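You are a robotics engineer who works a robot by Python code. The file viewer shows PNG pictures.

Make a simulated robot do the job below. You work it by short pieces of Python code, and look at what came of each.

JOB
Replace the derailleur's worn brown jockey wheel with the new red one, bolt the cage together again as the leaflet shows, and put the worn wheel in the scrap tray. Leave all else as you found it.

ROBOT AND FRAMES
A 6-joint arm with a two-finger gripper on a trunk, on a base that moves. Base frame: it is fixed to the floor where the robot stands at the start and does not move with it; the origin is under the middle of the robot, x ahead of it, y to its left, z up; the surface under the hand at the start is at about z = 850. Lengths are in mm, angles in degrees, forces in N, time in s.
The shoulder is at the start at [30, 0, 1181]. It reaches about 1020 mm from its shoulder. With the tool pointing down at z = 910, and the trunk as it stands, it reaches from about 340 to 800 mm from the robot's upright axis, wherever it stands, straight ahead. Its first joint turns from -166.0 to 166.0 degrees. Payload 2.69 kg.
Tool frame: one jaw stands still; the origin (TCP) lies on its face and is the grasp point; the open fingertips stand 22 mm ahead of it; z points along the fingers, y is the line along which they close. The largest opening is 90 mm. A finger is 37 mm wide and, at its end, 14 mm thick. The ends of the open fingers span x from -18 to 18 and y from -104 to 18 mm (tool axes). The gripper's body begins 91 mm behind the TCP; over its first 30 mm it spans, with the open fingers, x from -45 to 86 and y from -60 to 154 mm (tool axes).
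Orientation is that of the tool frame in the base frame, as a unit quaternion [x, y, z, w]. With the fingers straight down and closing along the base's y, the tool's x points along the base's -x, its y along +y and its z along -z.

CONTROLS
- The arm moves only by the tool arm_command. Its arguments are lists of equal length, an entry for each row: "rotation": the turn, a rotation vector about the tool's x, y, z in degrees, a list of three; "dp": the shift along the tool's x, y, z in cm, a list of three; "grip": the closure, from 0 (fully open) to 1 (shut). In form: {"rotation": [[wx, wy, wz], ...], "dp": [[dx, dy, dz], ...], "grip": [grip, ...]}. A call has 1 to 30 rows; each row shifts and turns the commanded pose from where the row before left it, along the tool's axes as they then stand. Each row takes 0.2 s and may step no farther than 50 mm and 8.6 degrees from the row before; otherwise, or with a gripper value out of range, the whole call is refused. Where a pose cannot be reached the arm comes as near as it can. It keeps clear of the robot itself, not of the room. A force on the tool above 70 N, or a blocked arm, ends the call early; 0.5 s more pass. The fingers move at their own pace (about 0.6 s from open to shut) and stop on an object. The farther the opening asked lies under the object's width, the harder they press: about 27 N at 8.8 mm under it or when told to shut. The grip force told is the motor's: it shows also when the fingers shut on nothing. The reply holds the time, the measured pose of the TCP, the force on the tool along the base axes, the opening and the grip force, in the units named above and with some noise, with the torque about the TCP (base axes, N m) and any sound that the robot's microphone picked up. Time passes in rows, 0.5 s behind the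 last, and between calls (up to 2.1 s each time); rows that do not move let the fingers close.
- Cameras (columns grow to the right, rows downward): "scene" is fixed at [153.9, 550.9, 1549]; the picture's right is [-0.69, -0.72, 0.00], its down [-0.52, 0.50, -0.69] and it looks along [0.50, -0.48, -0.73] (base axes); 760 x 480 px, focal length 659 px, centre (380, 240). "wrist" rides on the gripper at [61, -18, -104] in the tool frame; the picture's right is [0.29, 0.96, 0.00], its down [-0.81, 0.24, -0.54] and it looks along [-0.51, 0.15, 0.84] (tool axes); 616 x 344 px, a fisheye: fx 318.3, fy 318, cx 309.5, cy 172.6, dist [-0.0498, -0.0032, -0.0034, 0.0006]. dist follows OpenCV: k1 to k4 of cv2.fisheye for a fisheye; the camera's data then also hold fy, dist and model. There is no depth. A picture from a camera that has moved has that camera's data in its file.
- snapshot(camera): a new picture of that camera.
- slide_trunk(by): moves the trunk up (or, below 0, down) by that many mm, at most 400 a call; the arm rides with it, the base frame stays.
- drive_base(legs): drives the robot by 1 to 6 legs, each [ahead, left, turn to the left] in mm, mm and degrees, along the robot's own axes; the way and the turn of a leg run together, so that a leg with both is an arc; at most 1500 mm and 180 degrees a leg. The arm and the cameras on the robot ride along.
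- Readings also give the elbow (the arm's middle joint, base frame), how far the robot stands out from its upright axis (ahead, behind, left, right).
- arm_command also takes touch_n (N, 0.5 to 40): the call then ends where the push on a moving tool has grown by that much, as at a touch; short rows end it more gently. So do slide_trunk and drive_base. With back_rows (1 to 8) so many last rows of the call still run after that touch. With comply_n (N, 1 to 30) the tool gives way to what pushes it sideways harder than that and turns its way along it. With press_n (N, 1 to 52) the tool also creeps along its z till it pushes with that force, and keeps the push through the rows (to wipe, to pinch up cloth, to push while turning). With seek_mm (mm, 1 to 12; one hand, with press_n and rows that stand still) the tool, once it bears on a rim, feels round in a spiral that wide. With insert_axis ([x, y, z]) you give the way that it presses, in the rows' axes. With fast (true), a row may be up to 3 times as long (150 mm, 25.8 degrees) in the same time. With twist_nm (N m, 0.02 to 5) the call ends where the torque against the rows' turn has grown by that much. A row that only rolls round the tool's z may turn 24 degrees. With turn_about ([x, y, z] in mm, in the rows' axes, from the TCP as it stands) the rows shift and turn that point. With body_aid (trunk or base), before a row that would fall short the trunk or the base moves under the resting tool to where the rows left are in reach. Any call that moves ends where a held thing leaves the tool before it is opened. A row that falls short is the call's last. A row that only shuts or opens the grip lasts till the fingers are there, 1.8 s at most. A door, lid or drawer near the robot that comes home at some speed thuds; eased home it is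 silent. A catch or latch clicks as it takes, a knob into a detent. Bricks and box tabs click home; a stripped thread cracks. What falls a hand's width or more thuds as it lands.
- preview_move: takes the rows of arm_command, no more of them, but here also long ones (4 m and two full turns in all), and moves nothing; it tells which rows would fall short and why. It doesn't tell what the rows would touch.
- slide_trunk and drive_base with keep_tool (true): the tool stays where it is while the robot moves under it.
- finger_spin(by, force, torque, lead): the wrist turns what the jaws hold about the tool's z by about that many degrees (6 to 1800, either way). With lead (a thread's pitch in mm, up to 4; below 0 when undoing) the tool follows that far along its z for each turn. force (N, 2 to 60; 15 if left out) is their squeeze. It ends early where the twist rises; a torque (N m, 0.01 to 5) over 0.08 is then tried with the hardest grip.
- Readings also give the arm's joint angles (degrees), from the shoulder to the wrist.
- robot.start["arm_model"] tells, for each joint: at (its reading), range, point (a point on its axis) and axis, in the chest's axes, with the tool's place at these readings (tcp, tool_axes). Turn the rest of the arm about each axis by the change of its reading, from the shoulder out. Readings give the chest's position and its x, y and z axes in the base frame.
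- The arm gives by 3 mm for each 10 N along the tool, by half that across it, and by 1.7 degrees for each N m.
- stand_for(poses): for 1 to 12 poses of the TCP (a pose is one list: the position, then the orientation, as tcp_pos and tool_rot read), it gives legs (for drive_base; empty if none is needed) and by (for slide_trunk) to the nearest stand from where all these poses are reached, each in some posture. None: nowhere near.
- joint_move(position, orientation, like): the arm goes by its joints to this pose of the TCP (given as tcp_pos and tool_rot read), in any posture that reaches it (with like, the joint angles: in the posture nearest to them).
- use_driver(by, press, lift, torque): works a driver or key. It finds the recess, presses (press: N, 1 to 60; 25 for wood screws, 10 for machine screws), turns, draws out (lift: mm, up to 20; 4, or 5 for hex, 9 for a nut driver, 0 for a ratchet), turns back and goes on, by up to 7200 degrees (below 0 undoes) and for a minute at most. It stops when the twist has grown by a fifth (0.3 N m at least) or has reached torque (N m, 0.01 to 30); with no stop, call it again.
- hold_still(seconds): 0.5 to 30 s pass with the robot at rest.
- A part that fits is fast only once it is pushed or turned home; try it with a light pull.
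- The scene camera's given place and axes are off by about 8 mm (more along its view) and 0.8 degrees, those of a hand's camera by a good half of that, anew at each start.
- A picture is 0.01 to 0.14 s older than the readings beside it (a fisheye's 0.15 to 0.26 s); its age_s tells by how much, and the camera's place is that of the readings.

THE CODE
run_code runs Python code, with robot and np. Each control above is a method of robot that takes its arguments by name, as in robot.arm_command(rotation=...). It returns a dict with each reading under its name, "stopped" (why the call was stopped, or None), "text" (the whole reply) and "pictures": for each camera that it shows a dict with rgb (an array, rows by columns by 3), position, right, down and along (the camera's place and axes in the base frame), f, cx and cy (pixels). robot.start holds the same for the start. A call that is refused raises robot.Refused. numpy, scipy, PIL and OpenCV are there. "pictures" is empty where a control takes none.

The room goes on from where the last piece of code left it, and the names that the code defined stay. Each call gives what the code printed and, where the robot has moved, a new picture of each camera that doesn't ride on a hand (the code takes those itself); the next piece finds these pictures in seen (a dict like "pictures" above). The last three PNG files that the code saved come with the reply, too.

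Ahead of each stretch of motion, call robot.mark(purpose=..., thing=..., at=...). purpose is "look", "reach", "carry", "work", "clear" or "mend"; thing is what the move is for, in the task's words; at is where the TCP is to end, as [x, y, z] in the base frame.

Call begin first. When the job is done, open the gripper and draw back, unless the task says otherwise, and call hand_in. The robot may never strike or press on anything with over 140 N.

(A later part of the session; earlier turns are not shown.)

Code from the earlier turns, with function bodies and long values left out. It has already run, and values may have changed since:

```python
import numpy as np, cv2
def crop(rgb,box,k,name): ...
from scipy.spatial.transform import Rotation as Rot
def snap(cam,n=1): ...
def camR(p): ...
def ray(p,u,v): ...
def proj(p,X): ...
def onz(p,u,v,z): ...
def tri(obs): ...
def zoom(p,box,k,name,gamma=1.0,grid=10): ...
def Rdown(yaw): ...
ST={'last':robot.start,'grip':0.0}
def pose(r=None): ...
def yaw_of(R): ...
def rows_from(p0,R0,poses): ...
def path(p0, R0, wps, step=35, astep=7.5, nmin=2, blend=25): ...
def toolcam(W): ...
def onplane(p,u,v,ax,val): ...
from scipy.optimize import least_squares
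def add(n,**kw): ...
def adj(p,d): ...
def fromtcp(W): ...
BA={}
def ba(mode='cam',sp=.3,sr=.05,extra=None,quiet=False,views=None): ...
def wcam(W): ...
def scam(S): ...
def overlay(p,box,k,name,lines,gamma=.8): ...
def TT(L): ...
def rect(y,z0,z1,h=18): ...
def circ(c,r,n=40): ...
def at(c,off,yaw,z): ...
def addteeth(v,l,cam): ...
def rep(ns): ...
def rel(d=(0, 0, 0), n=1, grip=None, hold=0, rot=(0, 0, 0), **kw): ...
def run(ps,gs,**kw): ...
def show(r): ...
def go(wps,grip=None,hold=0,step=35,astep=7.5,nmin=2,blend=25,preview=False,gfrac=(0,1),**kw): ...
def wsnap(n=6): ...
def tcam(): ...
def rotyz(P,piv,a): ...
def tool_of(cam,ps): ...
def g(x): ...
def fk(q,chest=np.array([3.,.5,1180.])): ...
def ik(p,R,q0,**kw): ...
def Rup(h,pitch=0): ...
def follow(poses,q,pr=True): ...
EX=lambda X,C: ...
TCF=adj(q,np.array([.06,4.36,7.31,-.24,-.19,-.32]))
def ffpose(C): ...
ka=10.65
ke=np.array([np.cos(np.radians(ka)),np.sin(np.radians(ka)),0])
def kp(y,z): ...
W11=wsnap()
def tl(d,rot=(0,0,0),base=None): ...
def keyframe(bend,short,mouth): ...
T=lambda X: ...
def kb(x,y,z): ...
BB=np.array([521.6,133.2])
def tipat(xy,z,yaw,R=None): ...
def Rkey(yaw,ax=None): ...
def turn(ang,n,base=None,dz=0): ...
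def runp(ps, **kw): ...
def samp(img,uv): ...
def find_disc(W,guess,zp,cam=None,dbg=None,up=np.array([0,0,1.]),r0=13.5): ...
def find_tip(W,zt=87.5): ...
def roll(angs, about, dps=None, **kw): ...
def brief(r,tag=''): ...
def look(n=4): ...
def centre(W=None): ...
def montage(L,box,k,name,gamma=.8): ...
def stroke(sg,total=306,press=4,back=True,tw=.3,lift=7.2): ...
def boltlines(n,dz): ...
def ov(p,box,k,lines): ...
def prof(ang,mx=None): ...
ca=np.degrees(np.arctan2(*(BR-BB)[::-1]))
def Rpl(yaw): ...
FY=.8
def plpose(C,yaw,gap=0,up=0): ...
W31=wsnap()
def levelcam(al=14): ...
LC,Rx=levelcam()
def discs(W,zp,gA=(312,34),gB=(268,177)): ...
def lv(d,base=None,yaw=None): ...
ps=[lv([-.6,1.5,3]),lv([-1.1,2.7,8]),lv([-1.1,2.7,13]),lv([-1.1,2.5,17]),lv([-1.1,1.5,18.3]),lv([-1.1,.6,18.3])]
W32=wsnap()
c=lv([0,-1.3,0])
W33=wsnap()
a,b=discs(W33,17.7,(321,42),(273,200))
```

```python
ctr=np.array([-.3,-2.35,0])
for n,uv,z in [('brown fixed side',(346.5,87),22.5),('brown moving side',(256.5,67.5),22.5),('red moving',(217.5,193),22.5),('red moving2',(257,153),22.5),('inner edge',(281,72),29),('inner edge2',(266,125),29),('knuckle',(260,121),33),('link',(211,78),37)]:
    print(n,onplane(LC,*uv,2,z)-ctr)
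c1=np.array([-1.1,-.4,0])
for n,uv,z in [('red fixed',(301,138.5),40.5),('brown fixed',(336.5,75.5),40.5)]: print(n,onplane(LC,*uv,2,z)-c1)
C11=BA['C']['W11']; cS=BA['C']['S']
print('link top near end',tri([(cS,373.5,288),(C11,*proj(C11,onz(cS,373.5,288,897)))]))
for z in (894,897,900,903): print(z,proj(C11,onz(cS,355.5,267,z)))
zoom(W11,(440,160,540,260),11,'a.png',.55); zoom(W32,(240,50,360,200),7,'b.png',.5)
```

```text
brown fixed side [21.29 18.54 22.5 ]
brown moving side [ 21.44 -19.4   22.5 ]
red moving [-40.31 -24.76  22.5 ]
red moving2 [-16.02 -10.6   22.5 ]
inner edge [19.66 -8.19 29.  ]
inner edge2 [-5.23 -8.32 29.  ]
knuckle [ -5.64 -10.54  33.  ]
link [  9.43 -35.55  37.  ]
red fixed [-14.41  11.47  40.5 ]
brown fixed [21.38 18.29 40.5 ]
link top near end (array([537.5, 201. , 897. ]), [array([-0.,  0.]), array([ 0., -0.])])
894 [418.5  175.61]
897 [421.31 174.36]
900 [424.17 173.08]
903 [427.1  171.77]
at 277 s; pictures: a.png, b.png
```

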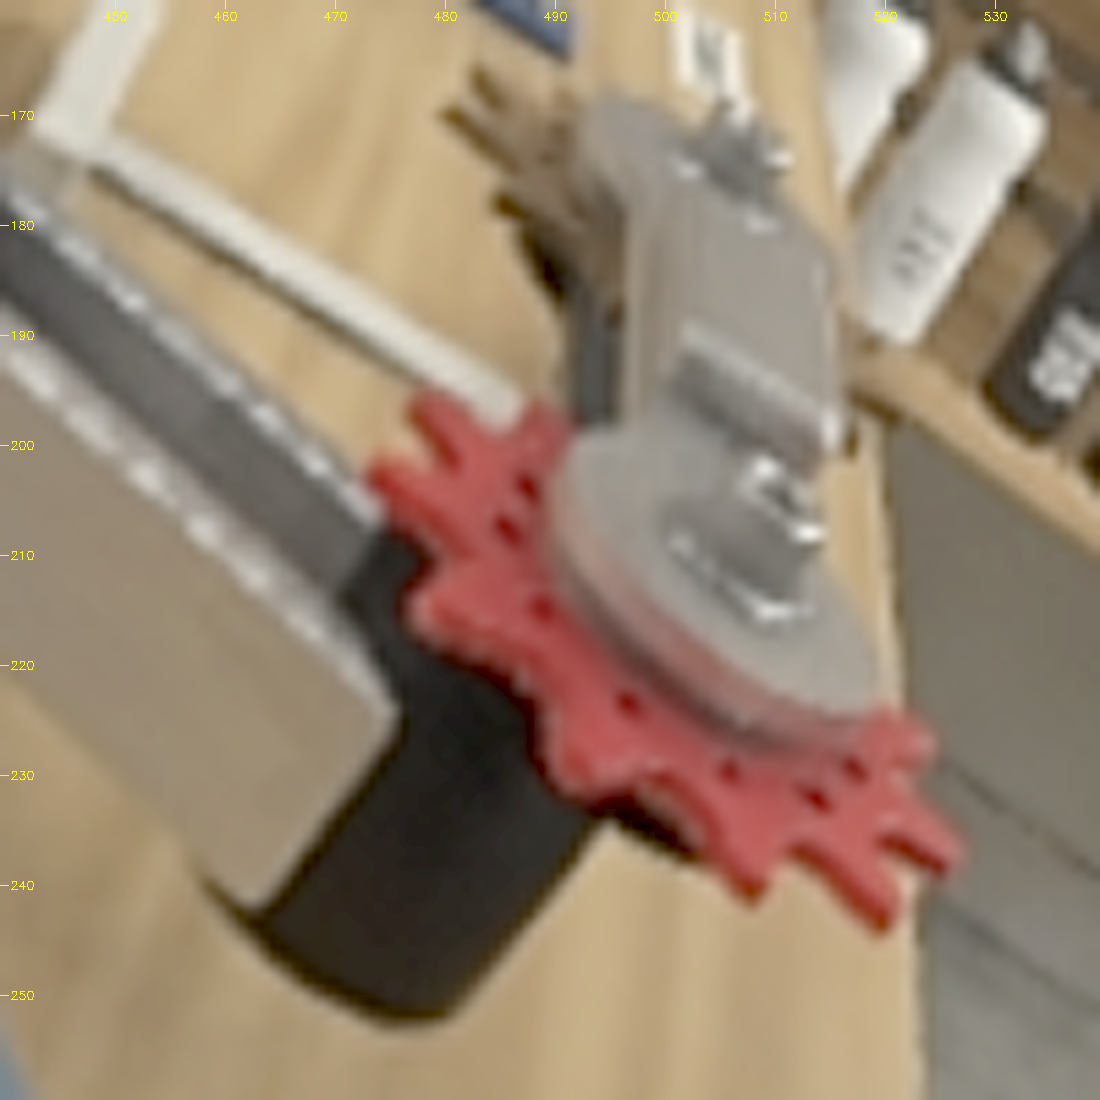

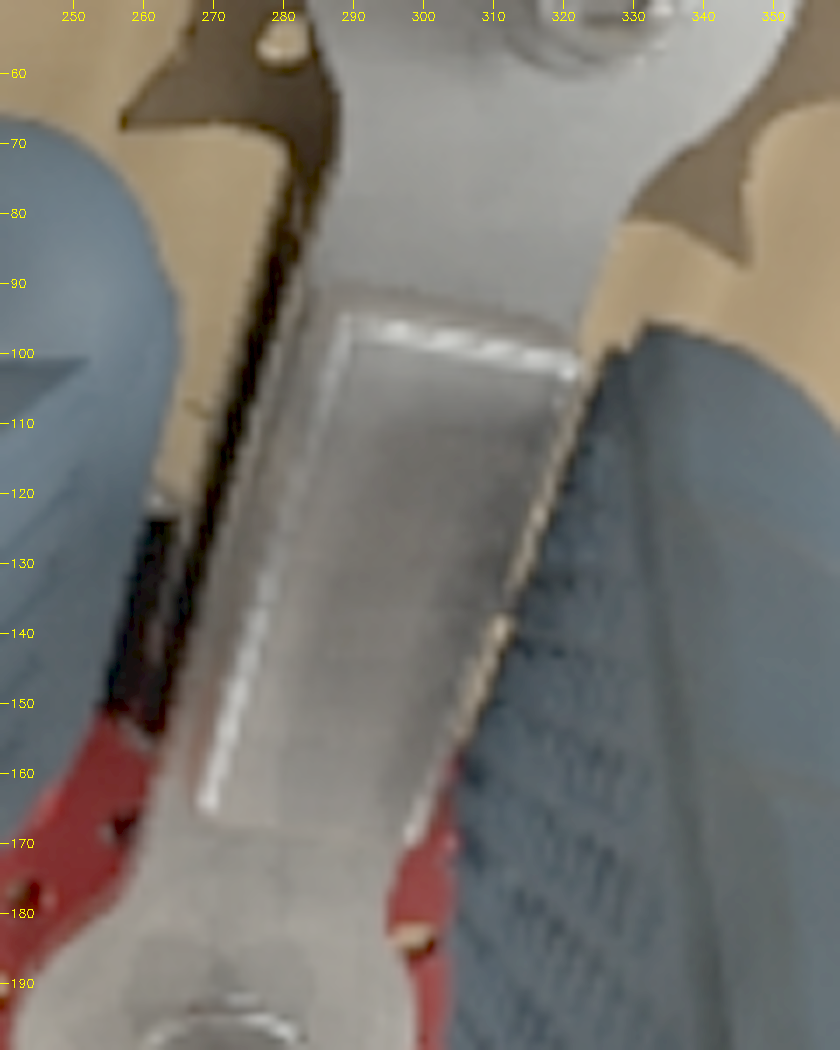

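```python
robot.mark(purpose='mend',thing='outer cage plate, deeper grip',at=lv([2.5,0,6])[0].round(0).tolist())
c=ST['cmd']
r=run([lv([0,1.2,-2]),lv([.8,1.6,-8]),lv([1.8,1.8,-10]),lv([2.3,1.8,-10]),lv([2.3,1.8,-8]),lv([2.3,1.8,-3])],[.93,.93,.84,.765,.765,.765])
r=go([lv([2.3,1.8,6],base=c)],step=1.5,touch_n=2.5)
W34=wsnap(); a,b=discs(W34,11.7,(321,50),(273,208)); print(a,b,np.linalg.norm(a[0]-b[0])); zoom(W34,(180,0,400,280),4,'a.png',.8)
```

```text
t 278.3 pos [511.1 167.4 939.4] yaw 100.74 tilt [-13.37  -2.96] F [-0.9  0.  -0.4] Ftool [-0.17  0.76  0.6 ] M [0.0, 0.0, -0.04] w 20.7 gf 0.0 stop 
   cmd [508.97 168.15 939.13] yaw 100.87
t 280.3 pos [510.7 167.1 930.5] yaw 100.57 tilt [-13.38  -2.94] F [-0.1  0.6  0.1] Ftool [-0.61  0.01 -0.1 ] M [0.0, 0.0, 0.03] w 20.7 gf 0.1 stop 
   cmd [508.97 168.15 930.13] yaw 100.87
(array([34.92, -3.31, 11.7 ]), 61, np.float64(13.367059251348076)) (array([-39.61,  -3.8 ,  11.7 ]), 50, np.float64(13.530496876694981)) 74.52294456210896
at 280 s; pictures: scene, a.png
```

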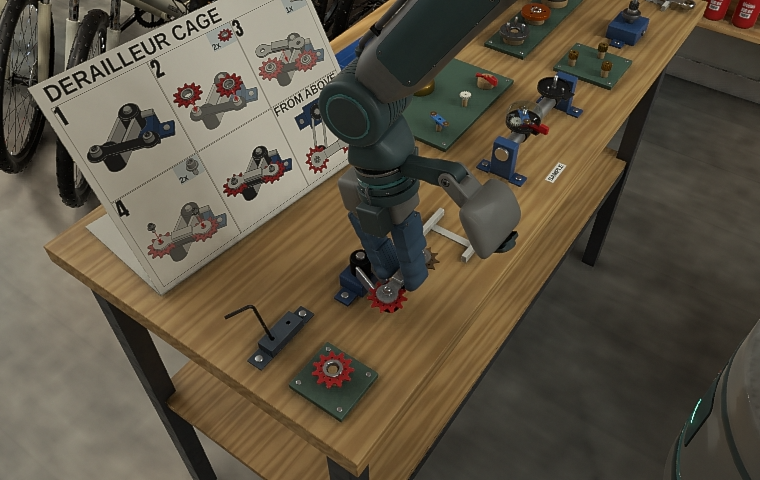

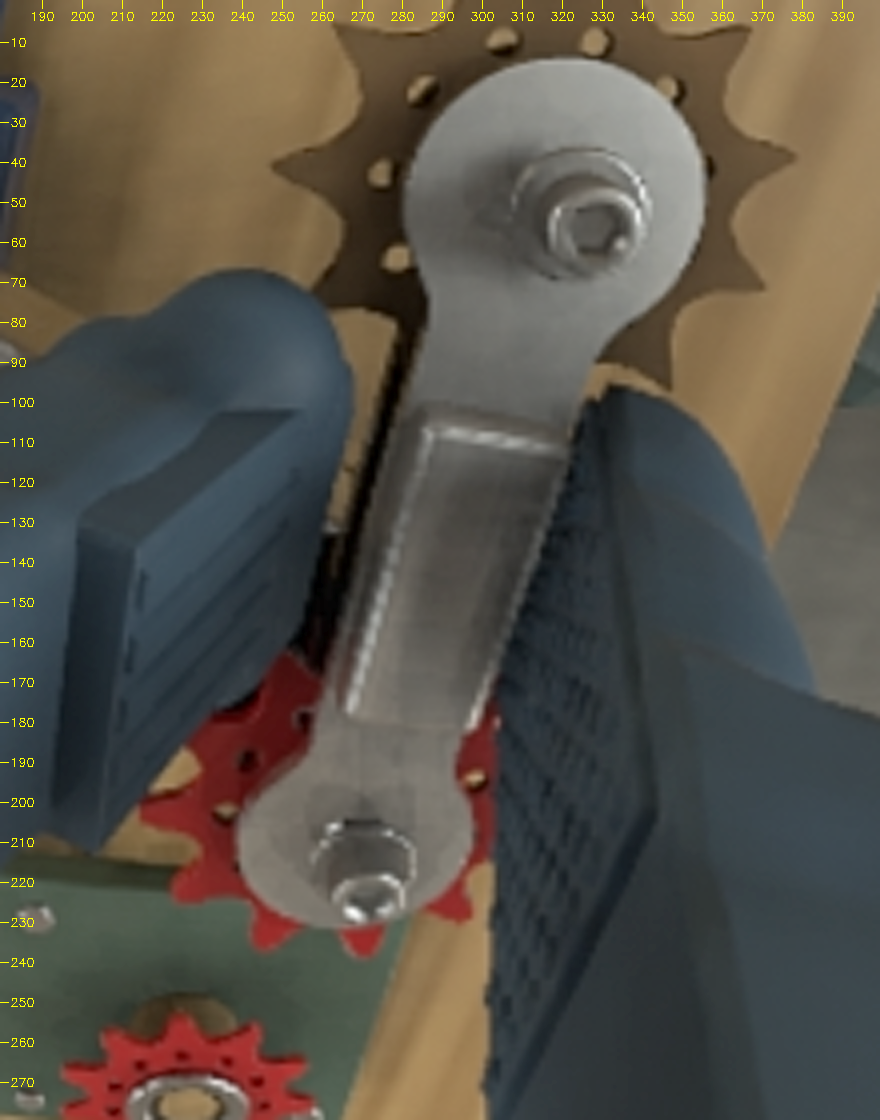

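```python
c=lv([0,-.3,0])
r=run([c]*6,[.765,.90,.90,.90,.90,.90])
CPL=ST['cmd']
W35=wsnap(); a,b=discs(W35,11.7,(320,48),(270,208)); print(a,b); zoom(W35,(180,0,400,280),4,'a.png',.8)
```

```text
t 281.8 pos [511.  167.3 930.3] yaw 100.77 tilt [-13.32  -2.71] F [-0.5  -0.49  0.04] Ftool [0.39 0.58 0.1 ] M [-0.01, 0.05, -0.01] w 14.9 gf 17.6 stop 
   cmd [509.26 168.21 930.13] yaw 100.87
(array([34.97, -2.52, 11.7 ]), 60, np.float64(13.42852723079768)) (array([-39.72,  -3.11,  11.7 ]), 43, np.float64(13.595010996620971))
at 282 s; pictures: scene, a.png
```

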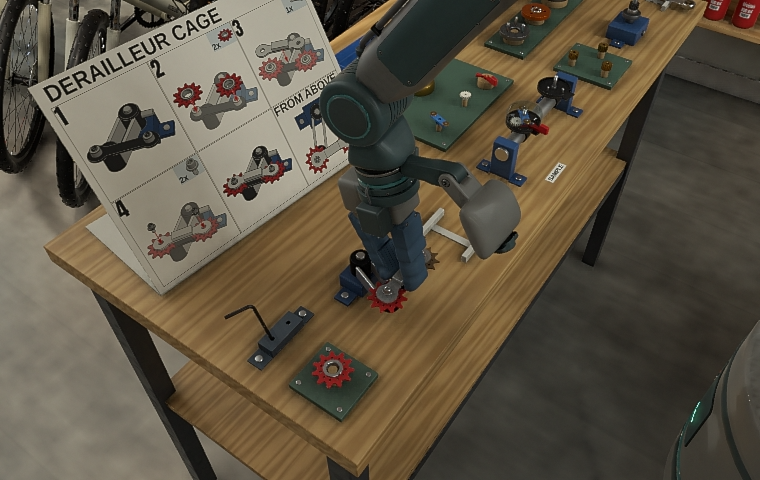

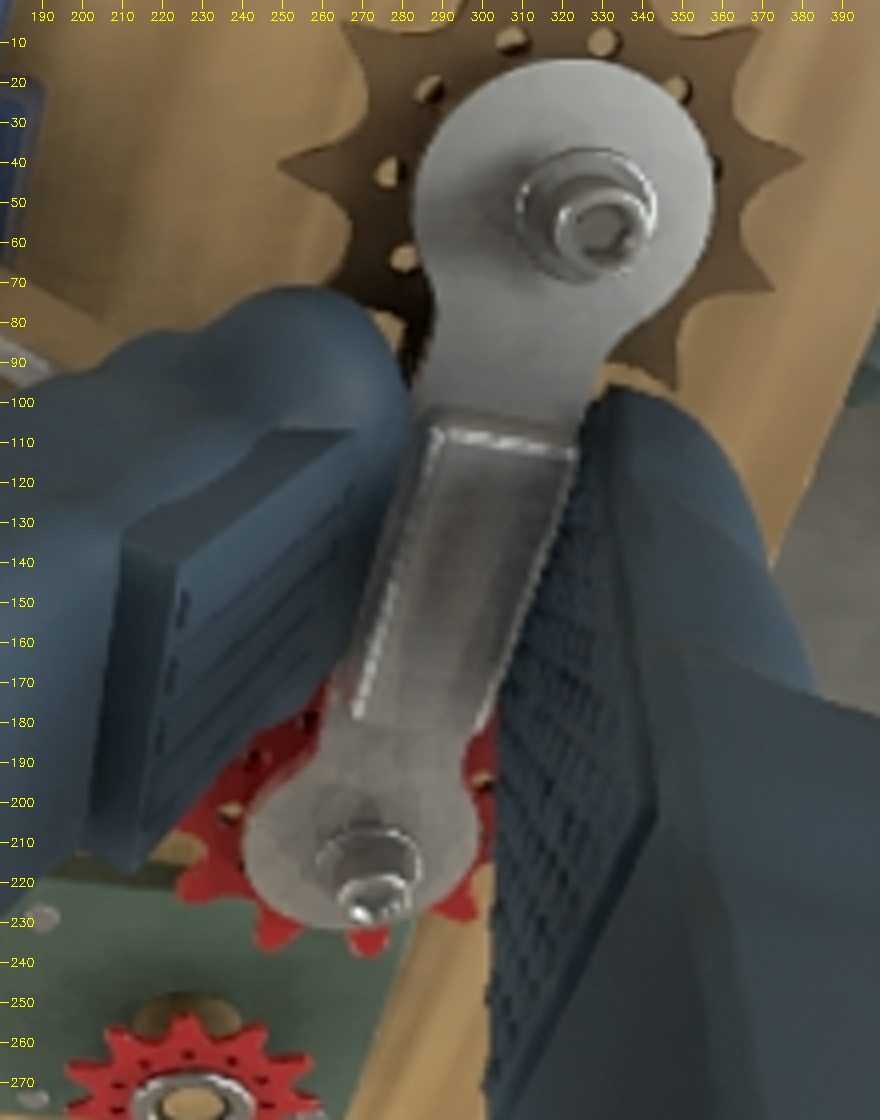

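```python
robot.mark(purpose='carry',thing='outer cage plate with its two bolts, to the empty key rest',at=[560,33,876])
S35=snap('scene',12)
r=go([lv([0,0,-14])],step=1.5,touch_n=7)
W36=wsnap(); S36=snap('scene',8); zoom(W36,(180,0,400,280),4,'a.png',.8); zoom(S36,(350,225,450,320),10,'b.png',.7)
```

```text
t 284.3 pos [511.9 167.6 943.9] yaw 100.77 tilt [-13.32  -2.71] F [ 0.  -0.4 -1.5] Ftool [ 0.39 -0.28  1.48] M [0.01, 0.01, 0.01] w 14.9 gf 17.6 stop 
   cmd [509.26 168.21 944.13] yaw 100.87
at 284 s; pictures: scene, a.png, b.png
```

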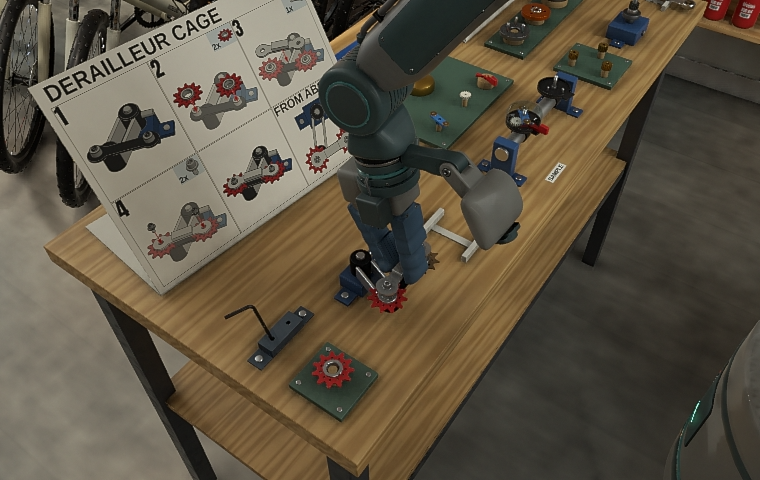

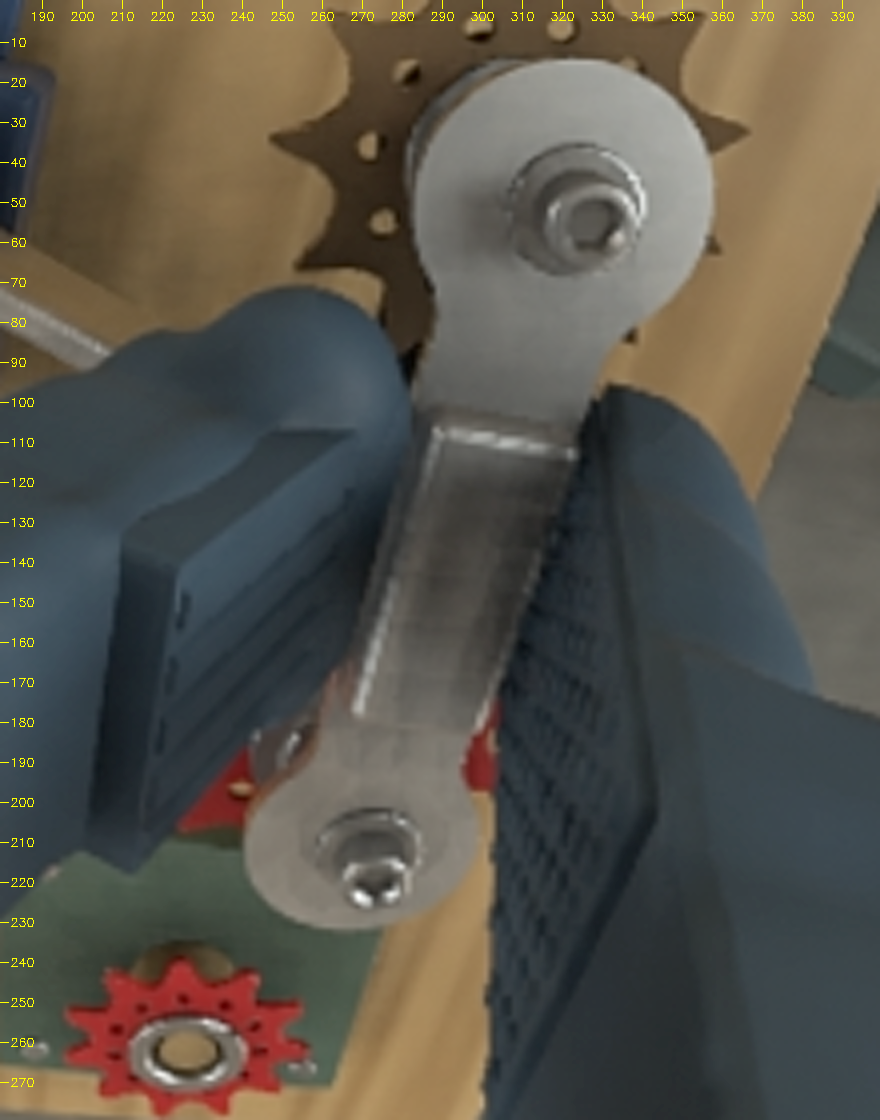

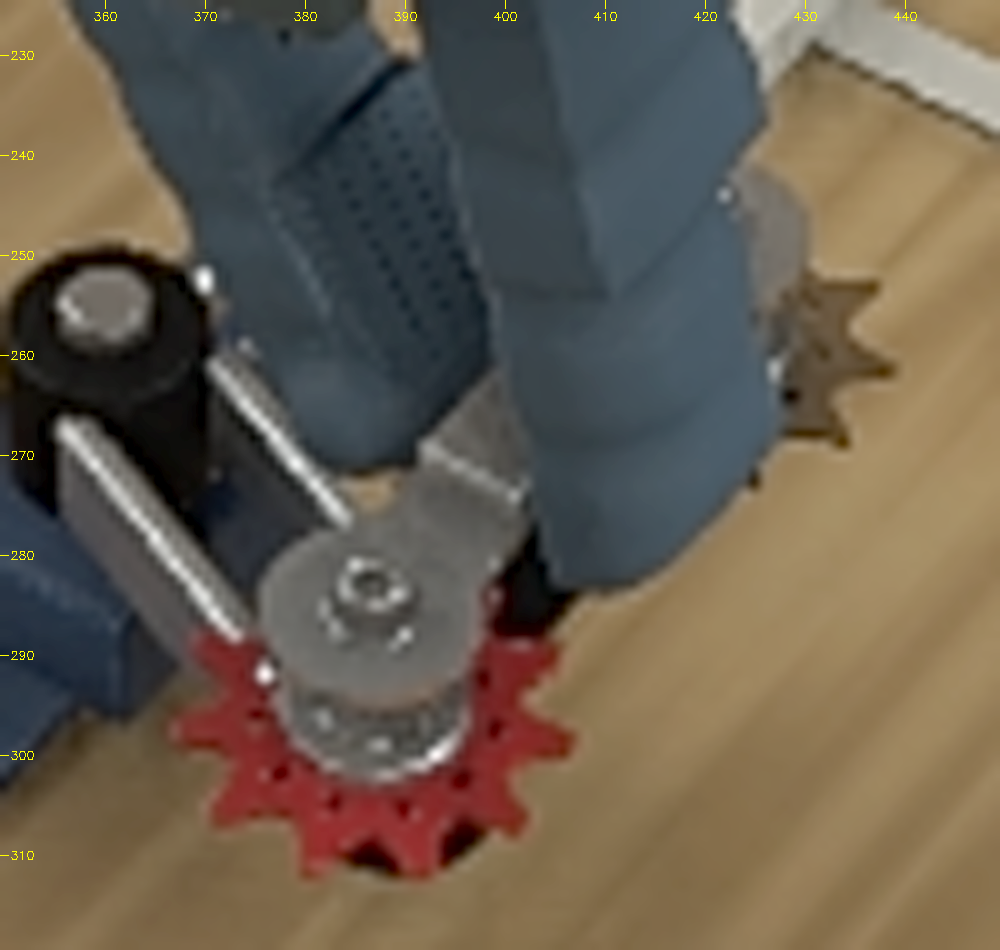

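```python
PIN=np.array([-2.35-.5,-2.8-2.0,11.7])     # plate's top centre in the level tool frame
RC=np.array([553.8,29.5,866.5])+9.5*ke
def platepose(C,yaw,up=0): return (C+[0,0,up]-Rdown(yaw).apply(PIN),Rpl(yaw))
c=ST['cmd']; tg=platepose(RC,ka)
wps=[(c[0]+[0,0,22],c[1]),((c[0]+tg[0])/2*[1,1,0]+[0,0,968],Rpl(55)),platepose(RC,ka,70),platepose(RC,ka,14)]
r=go(wps,step=28,astep=6.5,hold=2)
W37=wsnap(); S37=snap('scene',8); zoom(W37,(180,0,400,280),4,'a.png',.8); zoom(S37,(395,170,515,280),9,'b.png',.7)
```

```text
t 289.3 pos [562.1  34.5 893.7] yaw 10.95 tilt [-1.97 13.53] F [-0.1   0.08 -0.55] Ftool [ 0.09 -0.04  0.56] M [0.0, -0.03, -0.02] w 14.9 gf 17.7 stop 
   cmd [559.45  35.45 892.2 ] yaw 10.65
at 289 s; pictures: scene, a.png, b.png
```

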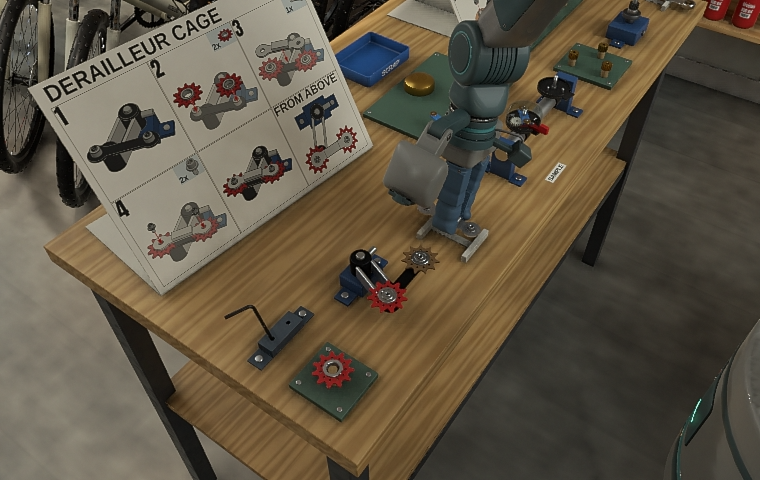

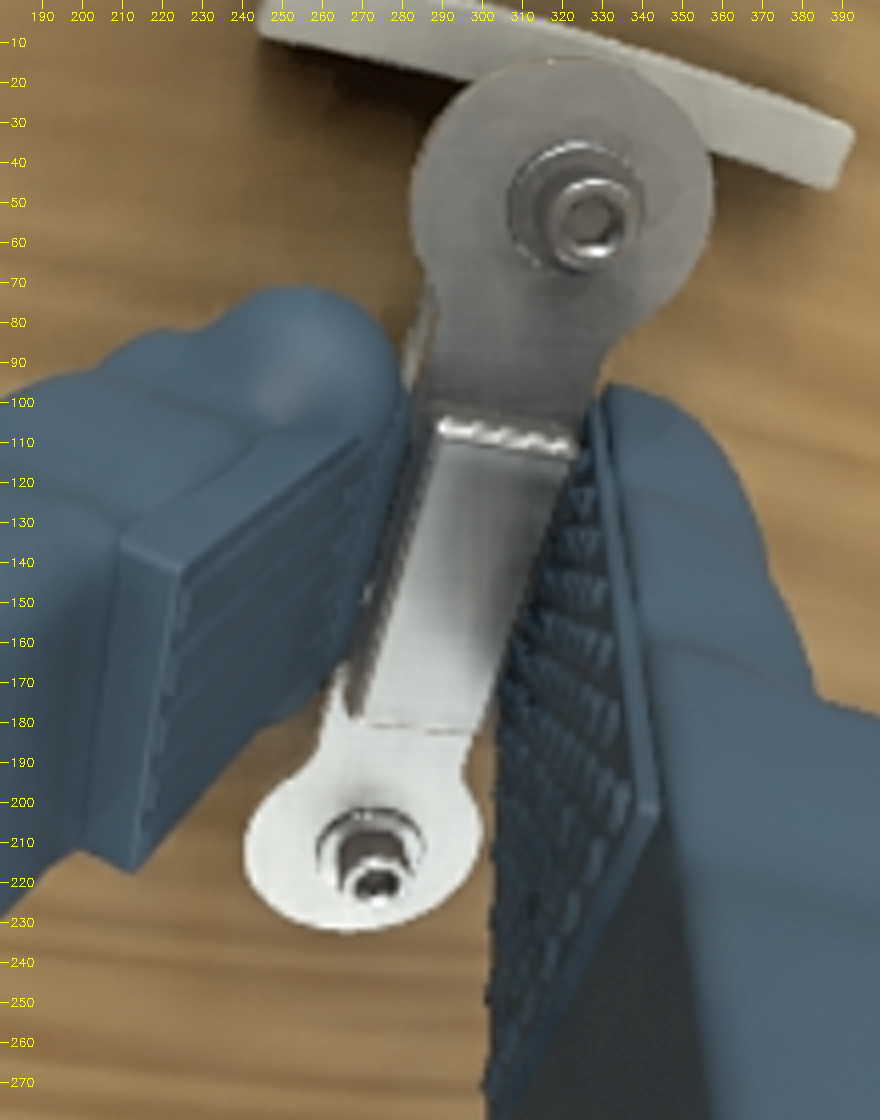

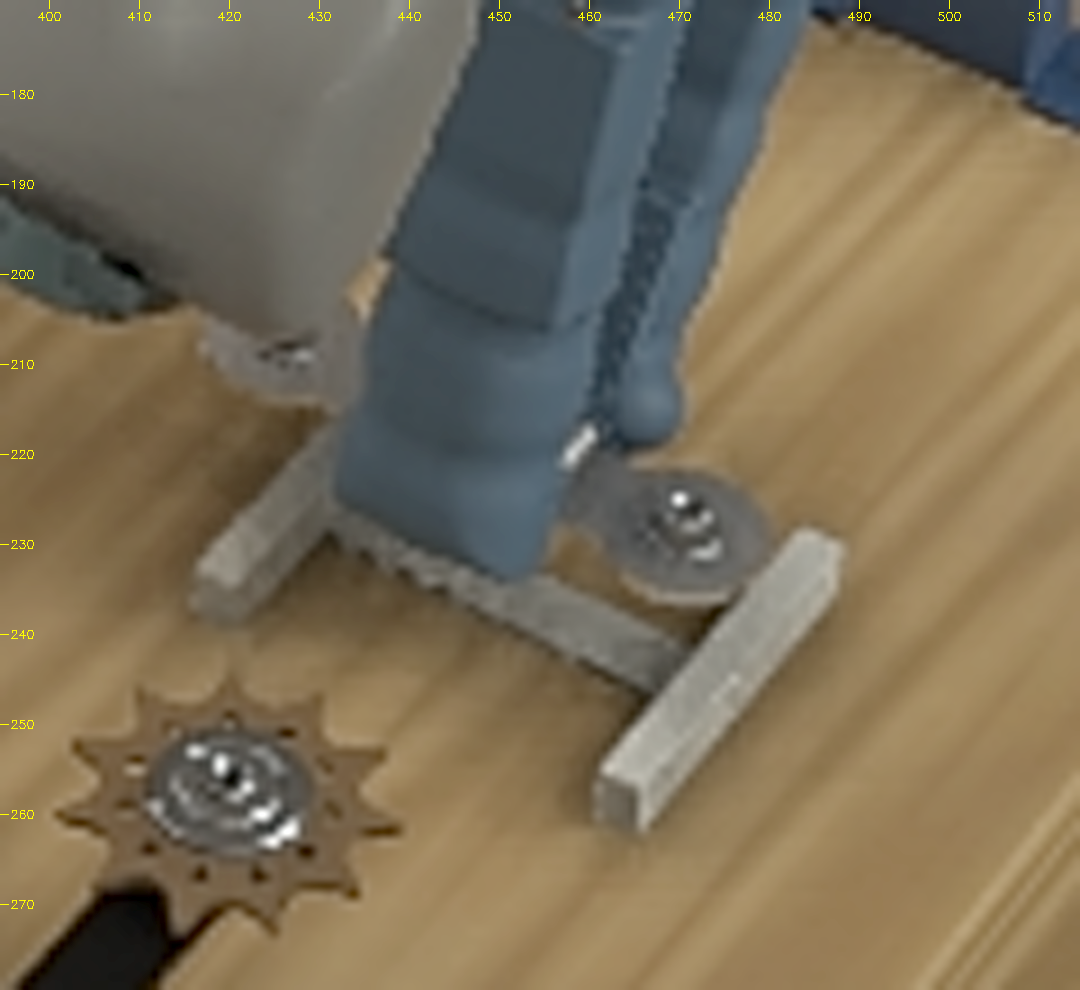

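```python
e=[onplane(LC,*uv,2,30) for uv in [(243.8,8.5),(388,47),(393.5,33)]]; print(e)
dx=(e[0][0]+e[1][0])/2-40.75; dy=(e[0][1]+e[1][1])/2+2.8; print(dx,dy)
c=ST['cmd']
r=go([lv([dx,dy,5]),lv([dx,dy,19])],step=1.6,blend=0,touch_n=2.5); print('sank',c[0][2]-ST['cmd'][0][2])
W38=wsnap(); zoom(W38,(180,0,400,280),4,'a.png',.8)
```

```text
[array([ 41.97, -31.58,  30.  ]), array([42.13, 31.95, 30.  ]), array([49.14, 32.02, 30.  ])]
1.299775640434241 2.9860284033218294
t 292.5 pos [559.6  36.7 876.1] yaw 10.96 tilt [-1.85 13.43] F [ 0.6 -0.1  1.7] Ftool [-0.59  0.2  -1.69] M [-0.03, 0.06, -0.03] w 14.9 gf 17.7 stop stopped in row 14: the force on the tool changed by as much as was ask
   cmd [557.62  38.14 876.12] yaw 10.65
sank 16.08000000000004
at 293 s; pictures: scene, a.png
```

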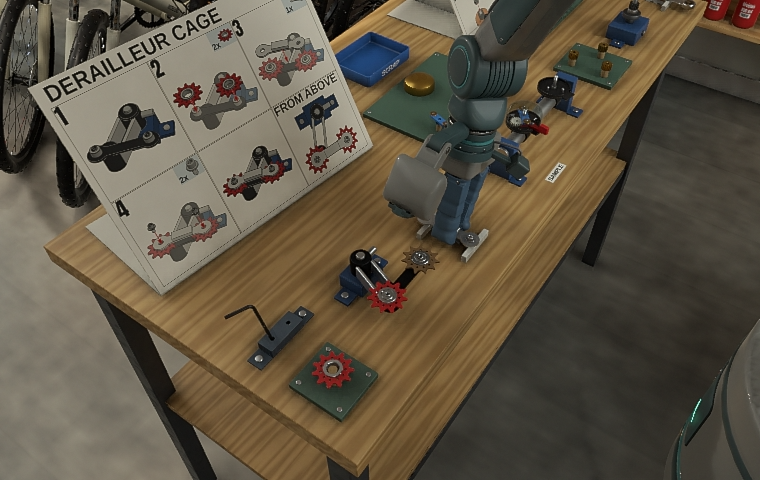

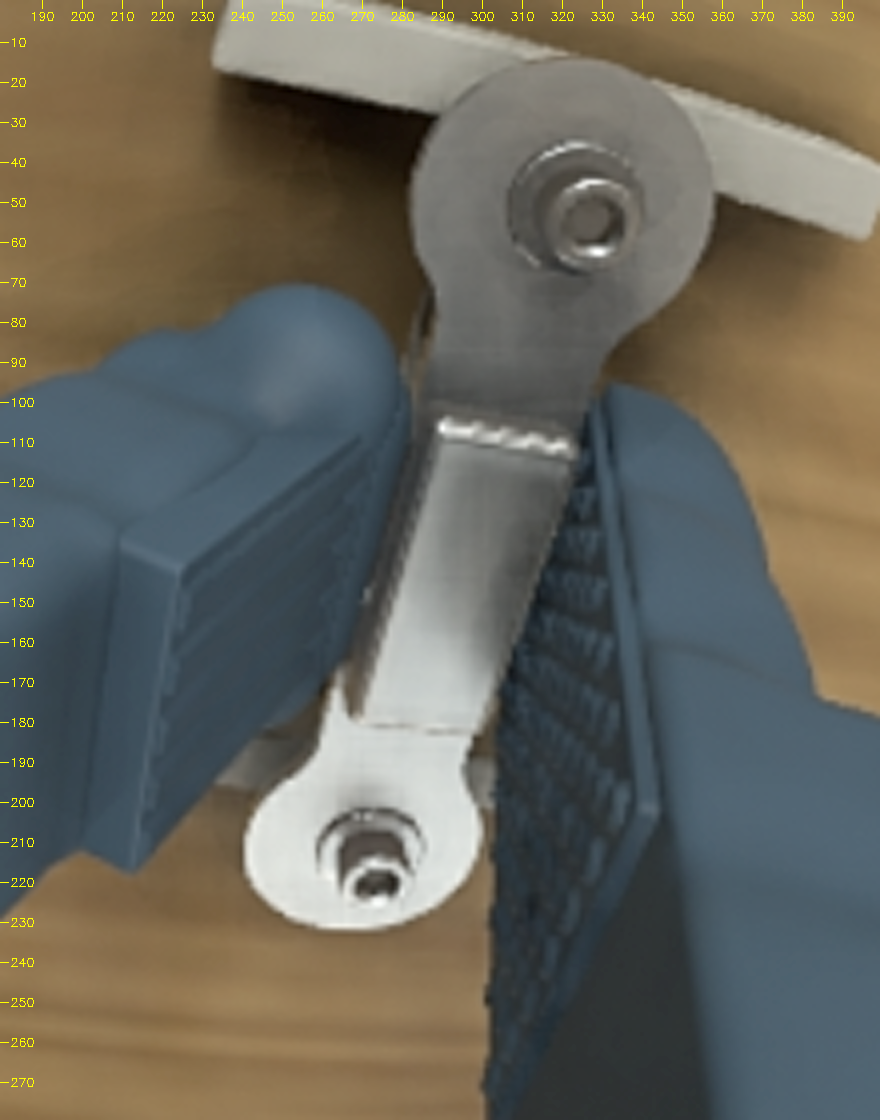

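```python
CREST=ST['cmd']
robot.mark(purpose='clear',thing='outer cage plate',at=lv([0,2,-40])[0].round(0).tolist())
r=run([lv([0,0,-.7]),lv([0,0,-.7]),lv([0,1,-.9]),lv([0,1.8,-2]),lv([0,1.8,-9]),lv([0,1,-22])],[.9,.775,.775,.775,.775,.775])
robot.mark(purpose='reach',thing='worn brown jockey wheel',at=[499,126,918])
ZT=912.5
def wheelpose(C,yaw,z,gap=0,r=23.5):
    R=Rdown(yaw); return (np.r_[C[:2],z]-R.apply([0,FY-r-gap,0]),R)
CB=BB+[-.8,1.2]
c=ST['cmd']
r=go([(c[0]+[0,0,45],Rdown(22)*Rot.from_euler('x',-10,degrees=True)),(np.array([520,95,962.]),Rdown(75)),wheelpose(CB,109,ZT+45,4),wheelpose(CB,109,ZT+34,4)],grip=.36,gfrac=(.15,.9),hold=2,astep=8)
W39=wsnap(); S39=snap('scene',8); zoom(W39,(120,30,380,240),5,'a.png',.8); zoom(S39,(395,190,515,280),9,'b.png',.7)
```

```text
t 294.6 pos [560.5  39.  898.6] yaw 10.95 tilt [-1.97 13.53] F [-0.1 -1.  -0.9] Ftool [ 0.3  -1.15  0.64] M [0.05, 0.0, 0.01] w 20.0 gf 0.0 stop 
   cmd [557.43  39.12 898.12] yaw 10.65
t 298.7 pos [497.7 125.6 946.1] yaw 108.97 tilt [ 0.47 -0.33] F [ 0.23 -0.11 -0.07] Ftool [ 0.18 -0.18  0.07] M [0.05, -0.01, -0.01] w 57.1 gf 0.0 stop 
   cmd [495.55 125.71 946.5 ] yaw 109.00
at 299 s; pictures: scene, a.png, b.png
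```

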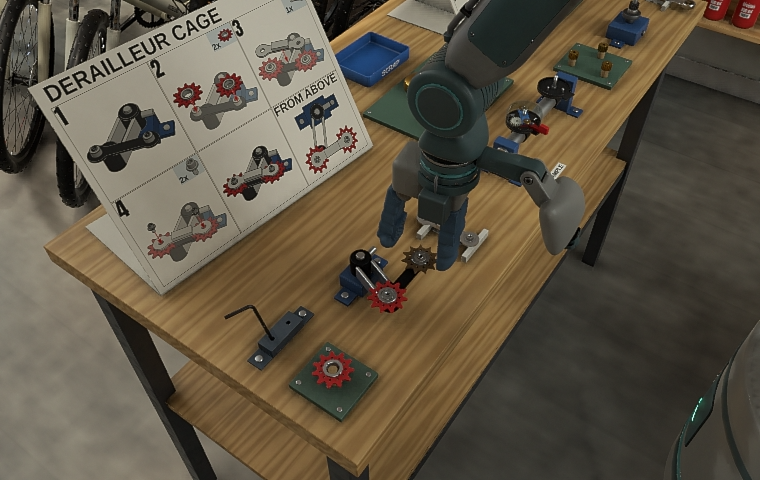

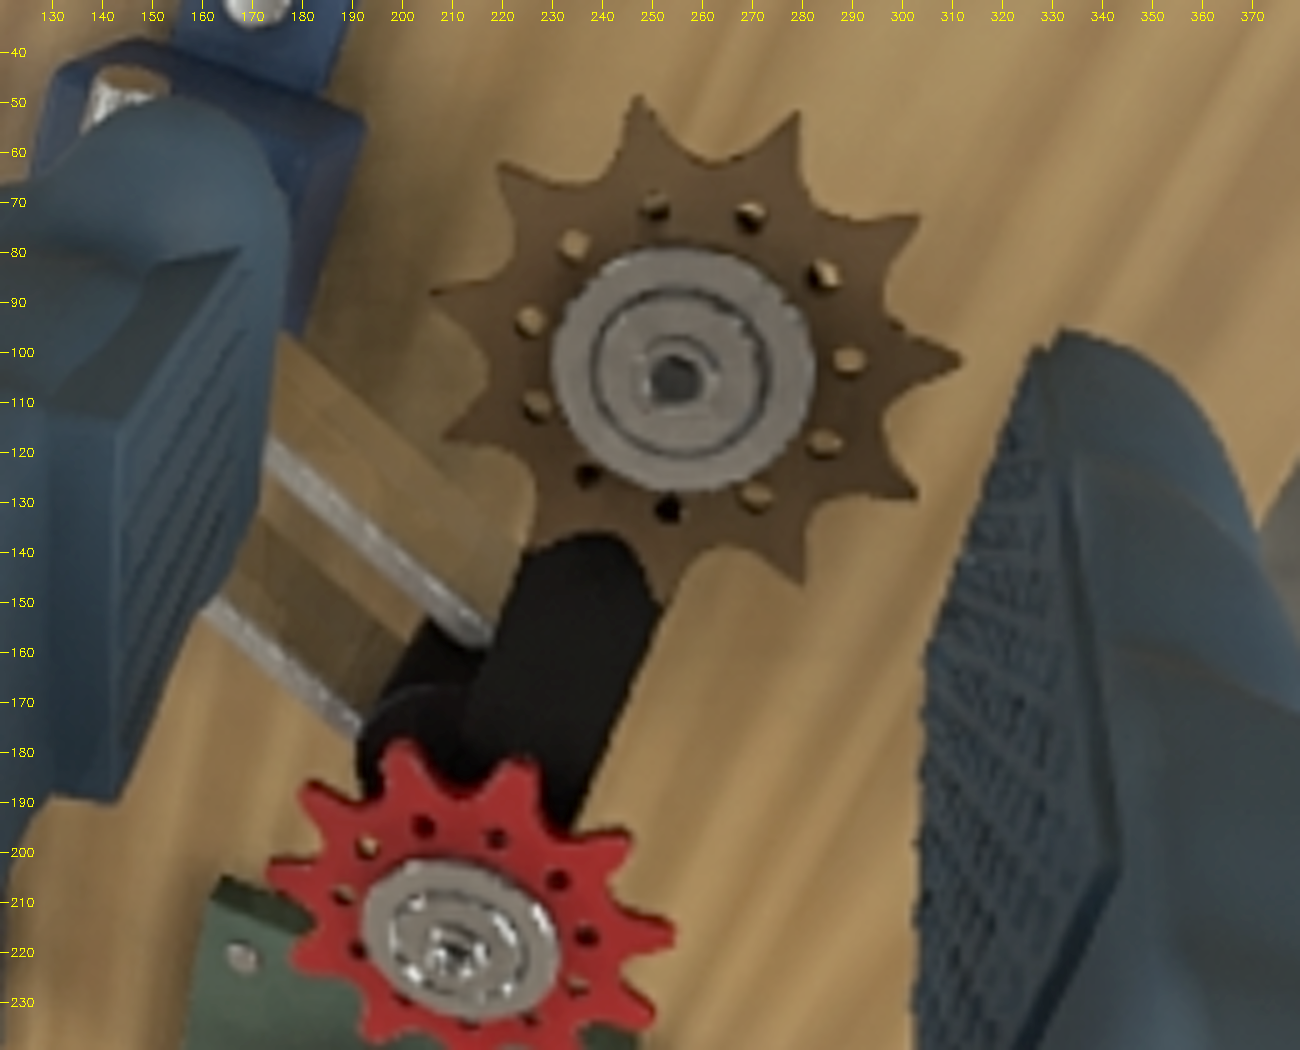

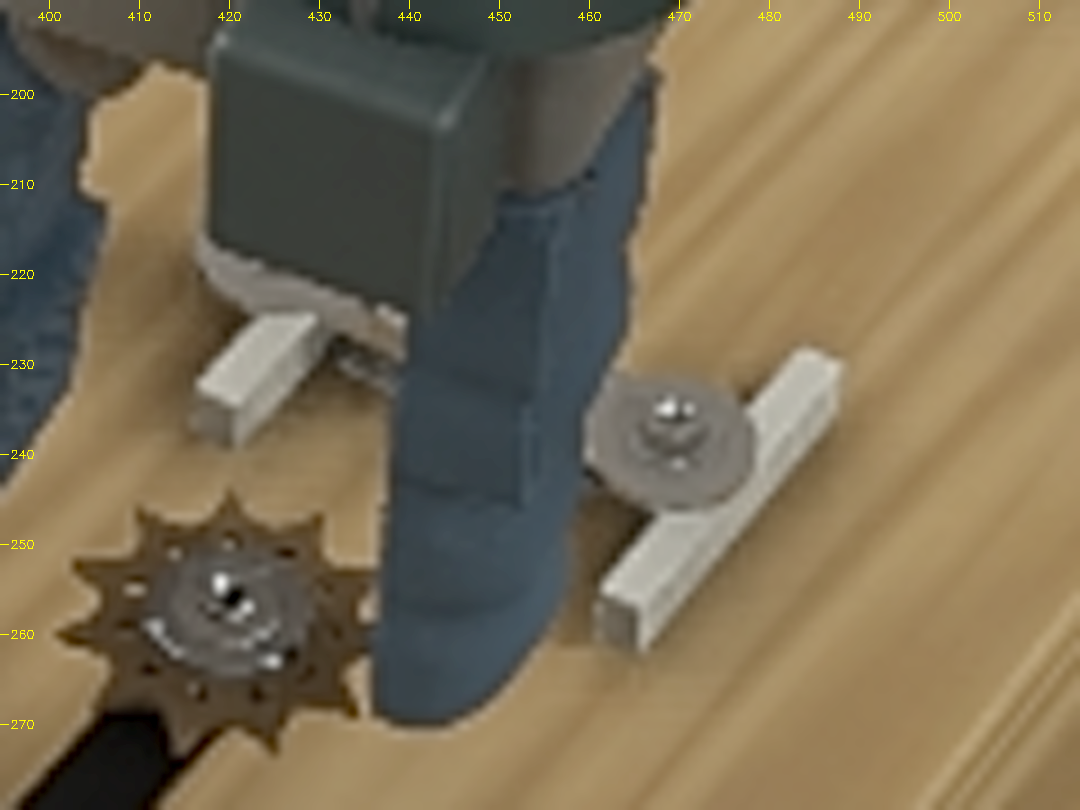

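```python
def fitc(uvs,z,cam=None):
    A=np.array([onplane(cam or TCF,*uv,2,z) for uv in uvs])[:,:2]
    o=least_squares(lambda x:np.linalg.norm(A-x[:2],axis=1)-x[2],[*A.mean(0),20]); return o.x,A,np.abs(o.fun).max()
T39=[(247.3,48.3),(279.3,51.7),(303.5,72.5),(312,101.7),(303,129),(280.3,146.8),(252,151),(208,117.3),(205.3,88),(219.3,62)]
for z in (32.5,33.5): x,A,e=fitc(T39,z); print(z,x,e)
print(A-x[:2])
hub=[(256,79),(282.7,103),(256,128),(229.5,103),(275,86),(237,86),(275,120.5),(237.5,120.5)]
boss=[(256,87.3),(273.3,104),(256,120.8),(238.3,104),(268.3,92),(243.3,92.3),(268.3,116),(243.7,116)]
print('hub',fitc(hub,30.8)[::2],'boss',fitc(boss,30.8)[::2],'hole',[onplane(TCF,254.8,105.2,2,z) for z in (28,29,30,31)])
zoom(W39,(225,75,290,135),16,'a.png',1); zoom(W39,(185,195,240,240),18,'b.png',1)
```

```text
32.5 [  1.1  -24.31  24.91] 0.4821922228252582
33.5 [  0.7  -24.38  25.1 ] 0.4858267687531743
[[ 23.2   -9.83]
 [ 25.14   3.88]
 [ 18.99  16.37]
 [  7.03  23.86]
 [ -7.08  23.86]
 [-19.18  16.13]
 [-25.36   3.41]
 [-13.49 -21.04]
 [  0.7  -24.79]
 [ 14.28 -20.67]]
hub (array([  0.73, -24.32,  11.85]), np.float64(0.24148087871022028)) boss (array([  0.57, -24.28,   7.96]), np.float64(0.2003141055508717)) hole [array([  1.19, -24.38,  28.  ]), array([  0.78, -24.46,  29.  ]), array([  0.37, -24.53,  30.  ]), array([ -0.04, -24.6 ,  31.  ])]
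at 299 s; pictures: a.png, b.png
```

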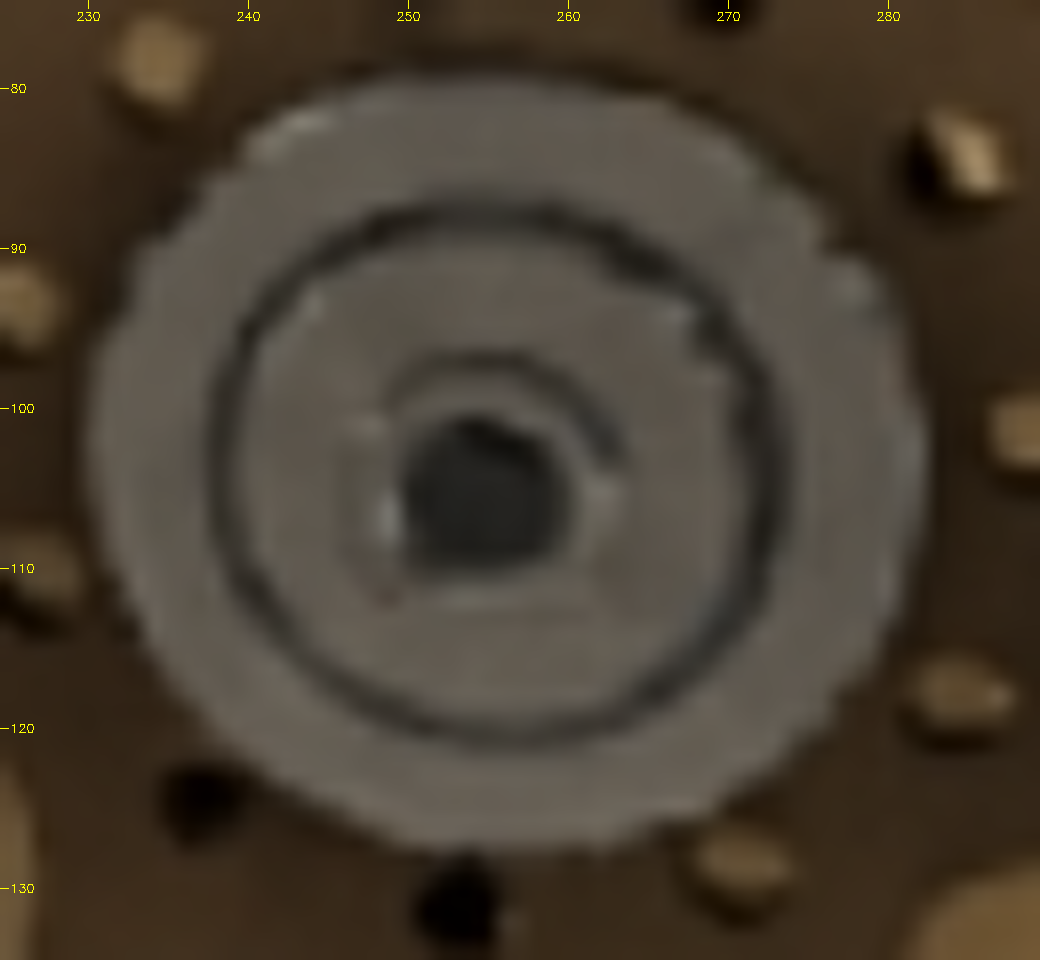

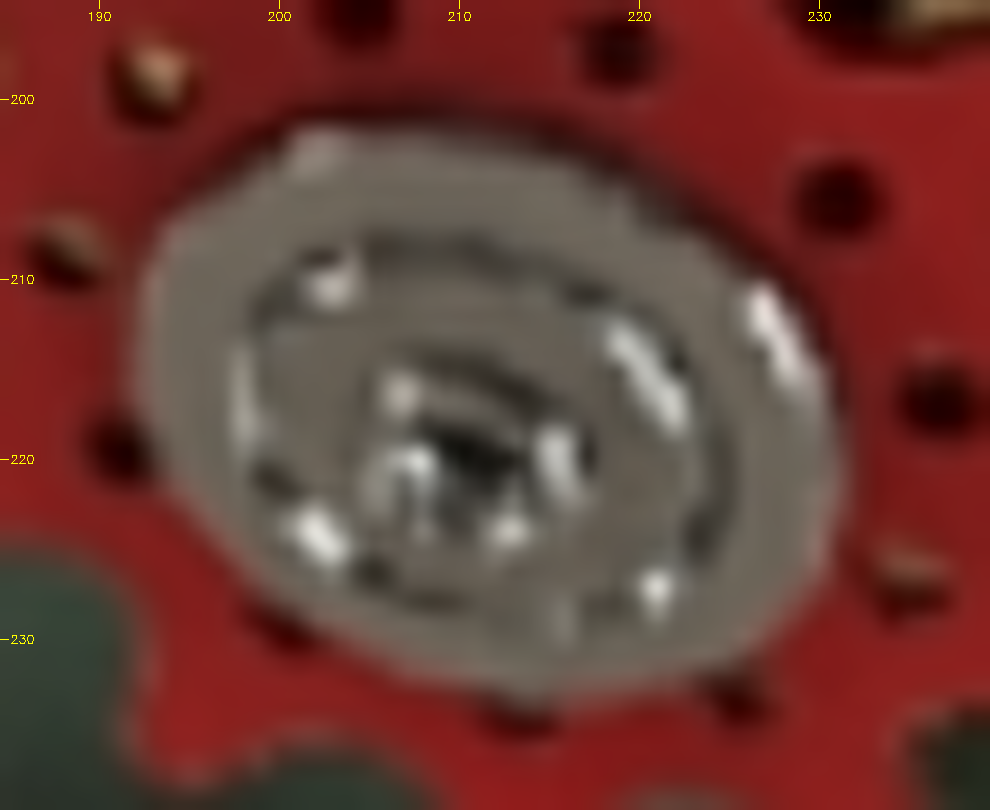

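```python
ps=[tl([.3,0,5]),tl([.6,0,14]),tl([.7,-.3,22]),tl([.7,-1.2,26.5]),tl([.7,-2.4,27.5]),tl([.7,-3.1,27.5])]
r=run(ps+[ps[-1]]*5,[.36]*7+[.53]*4)
CWH=ST['cmd']
W40=wsnap(); zoom(W40,(150,40,380,240),5,'a.png',.8)
```

```text
t 301.1 pos [500.2 125.7 918.7] yaw 108.96 tilt [ 0.24 -0.45] F [-3.08 -1.39  0.89] Ftool [ 0.32  3.36 -0.89] M [-0.02, -0.02, 0.02] w 47.8 gf 16.3 stop 
   cmd [498.71 126.05 919.  ] yaw 109.00
at 301 s; pictures: scene, a.png
```

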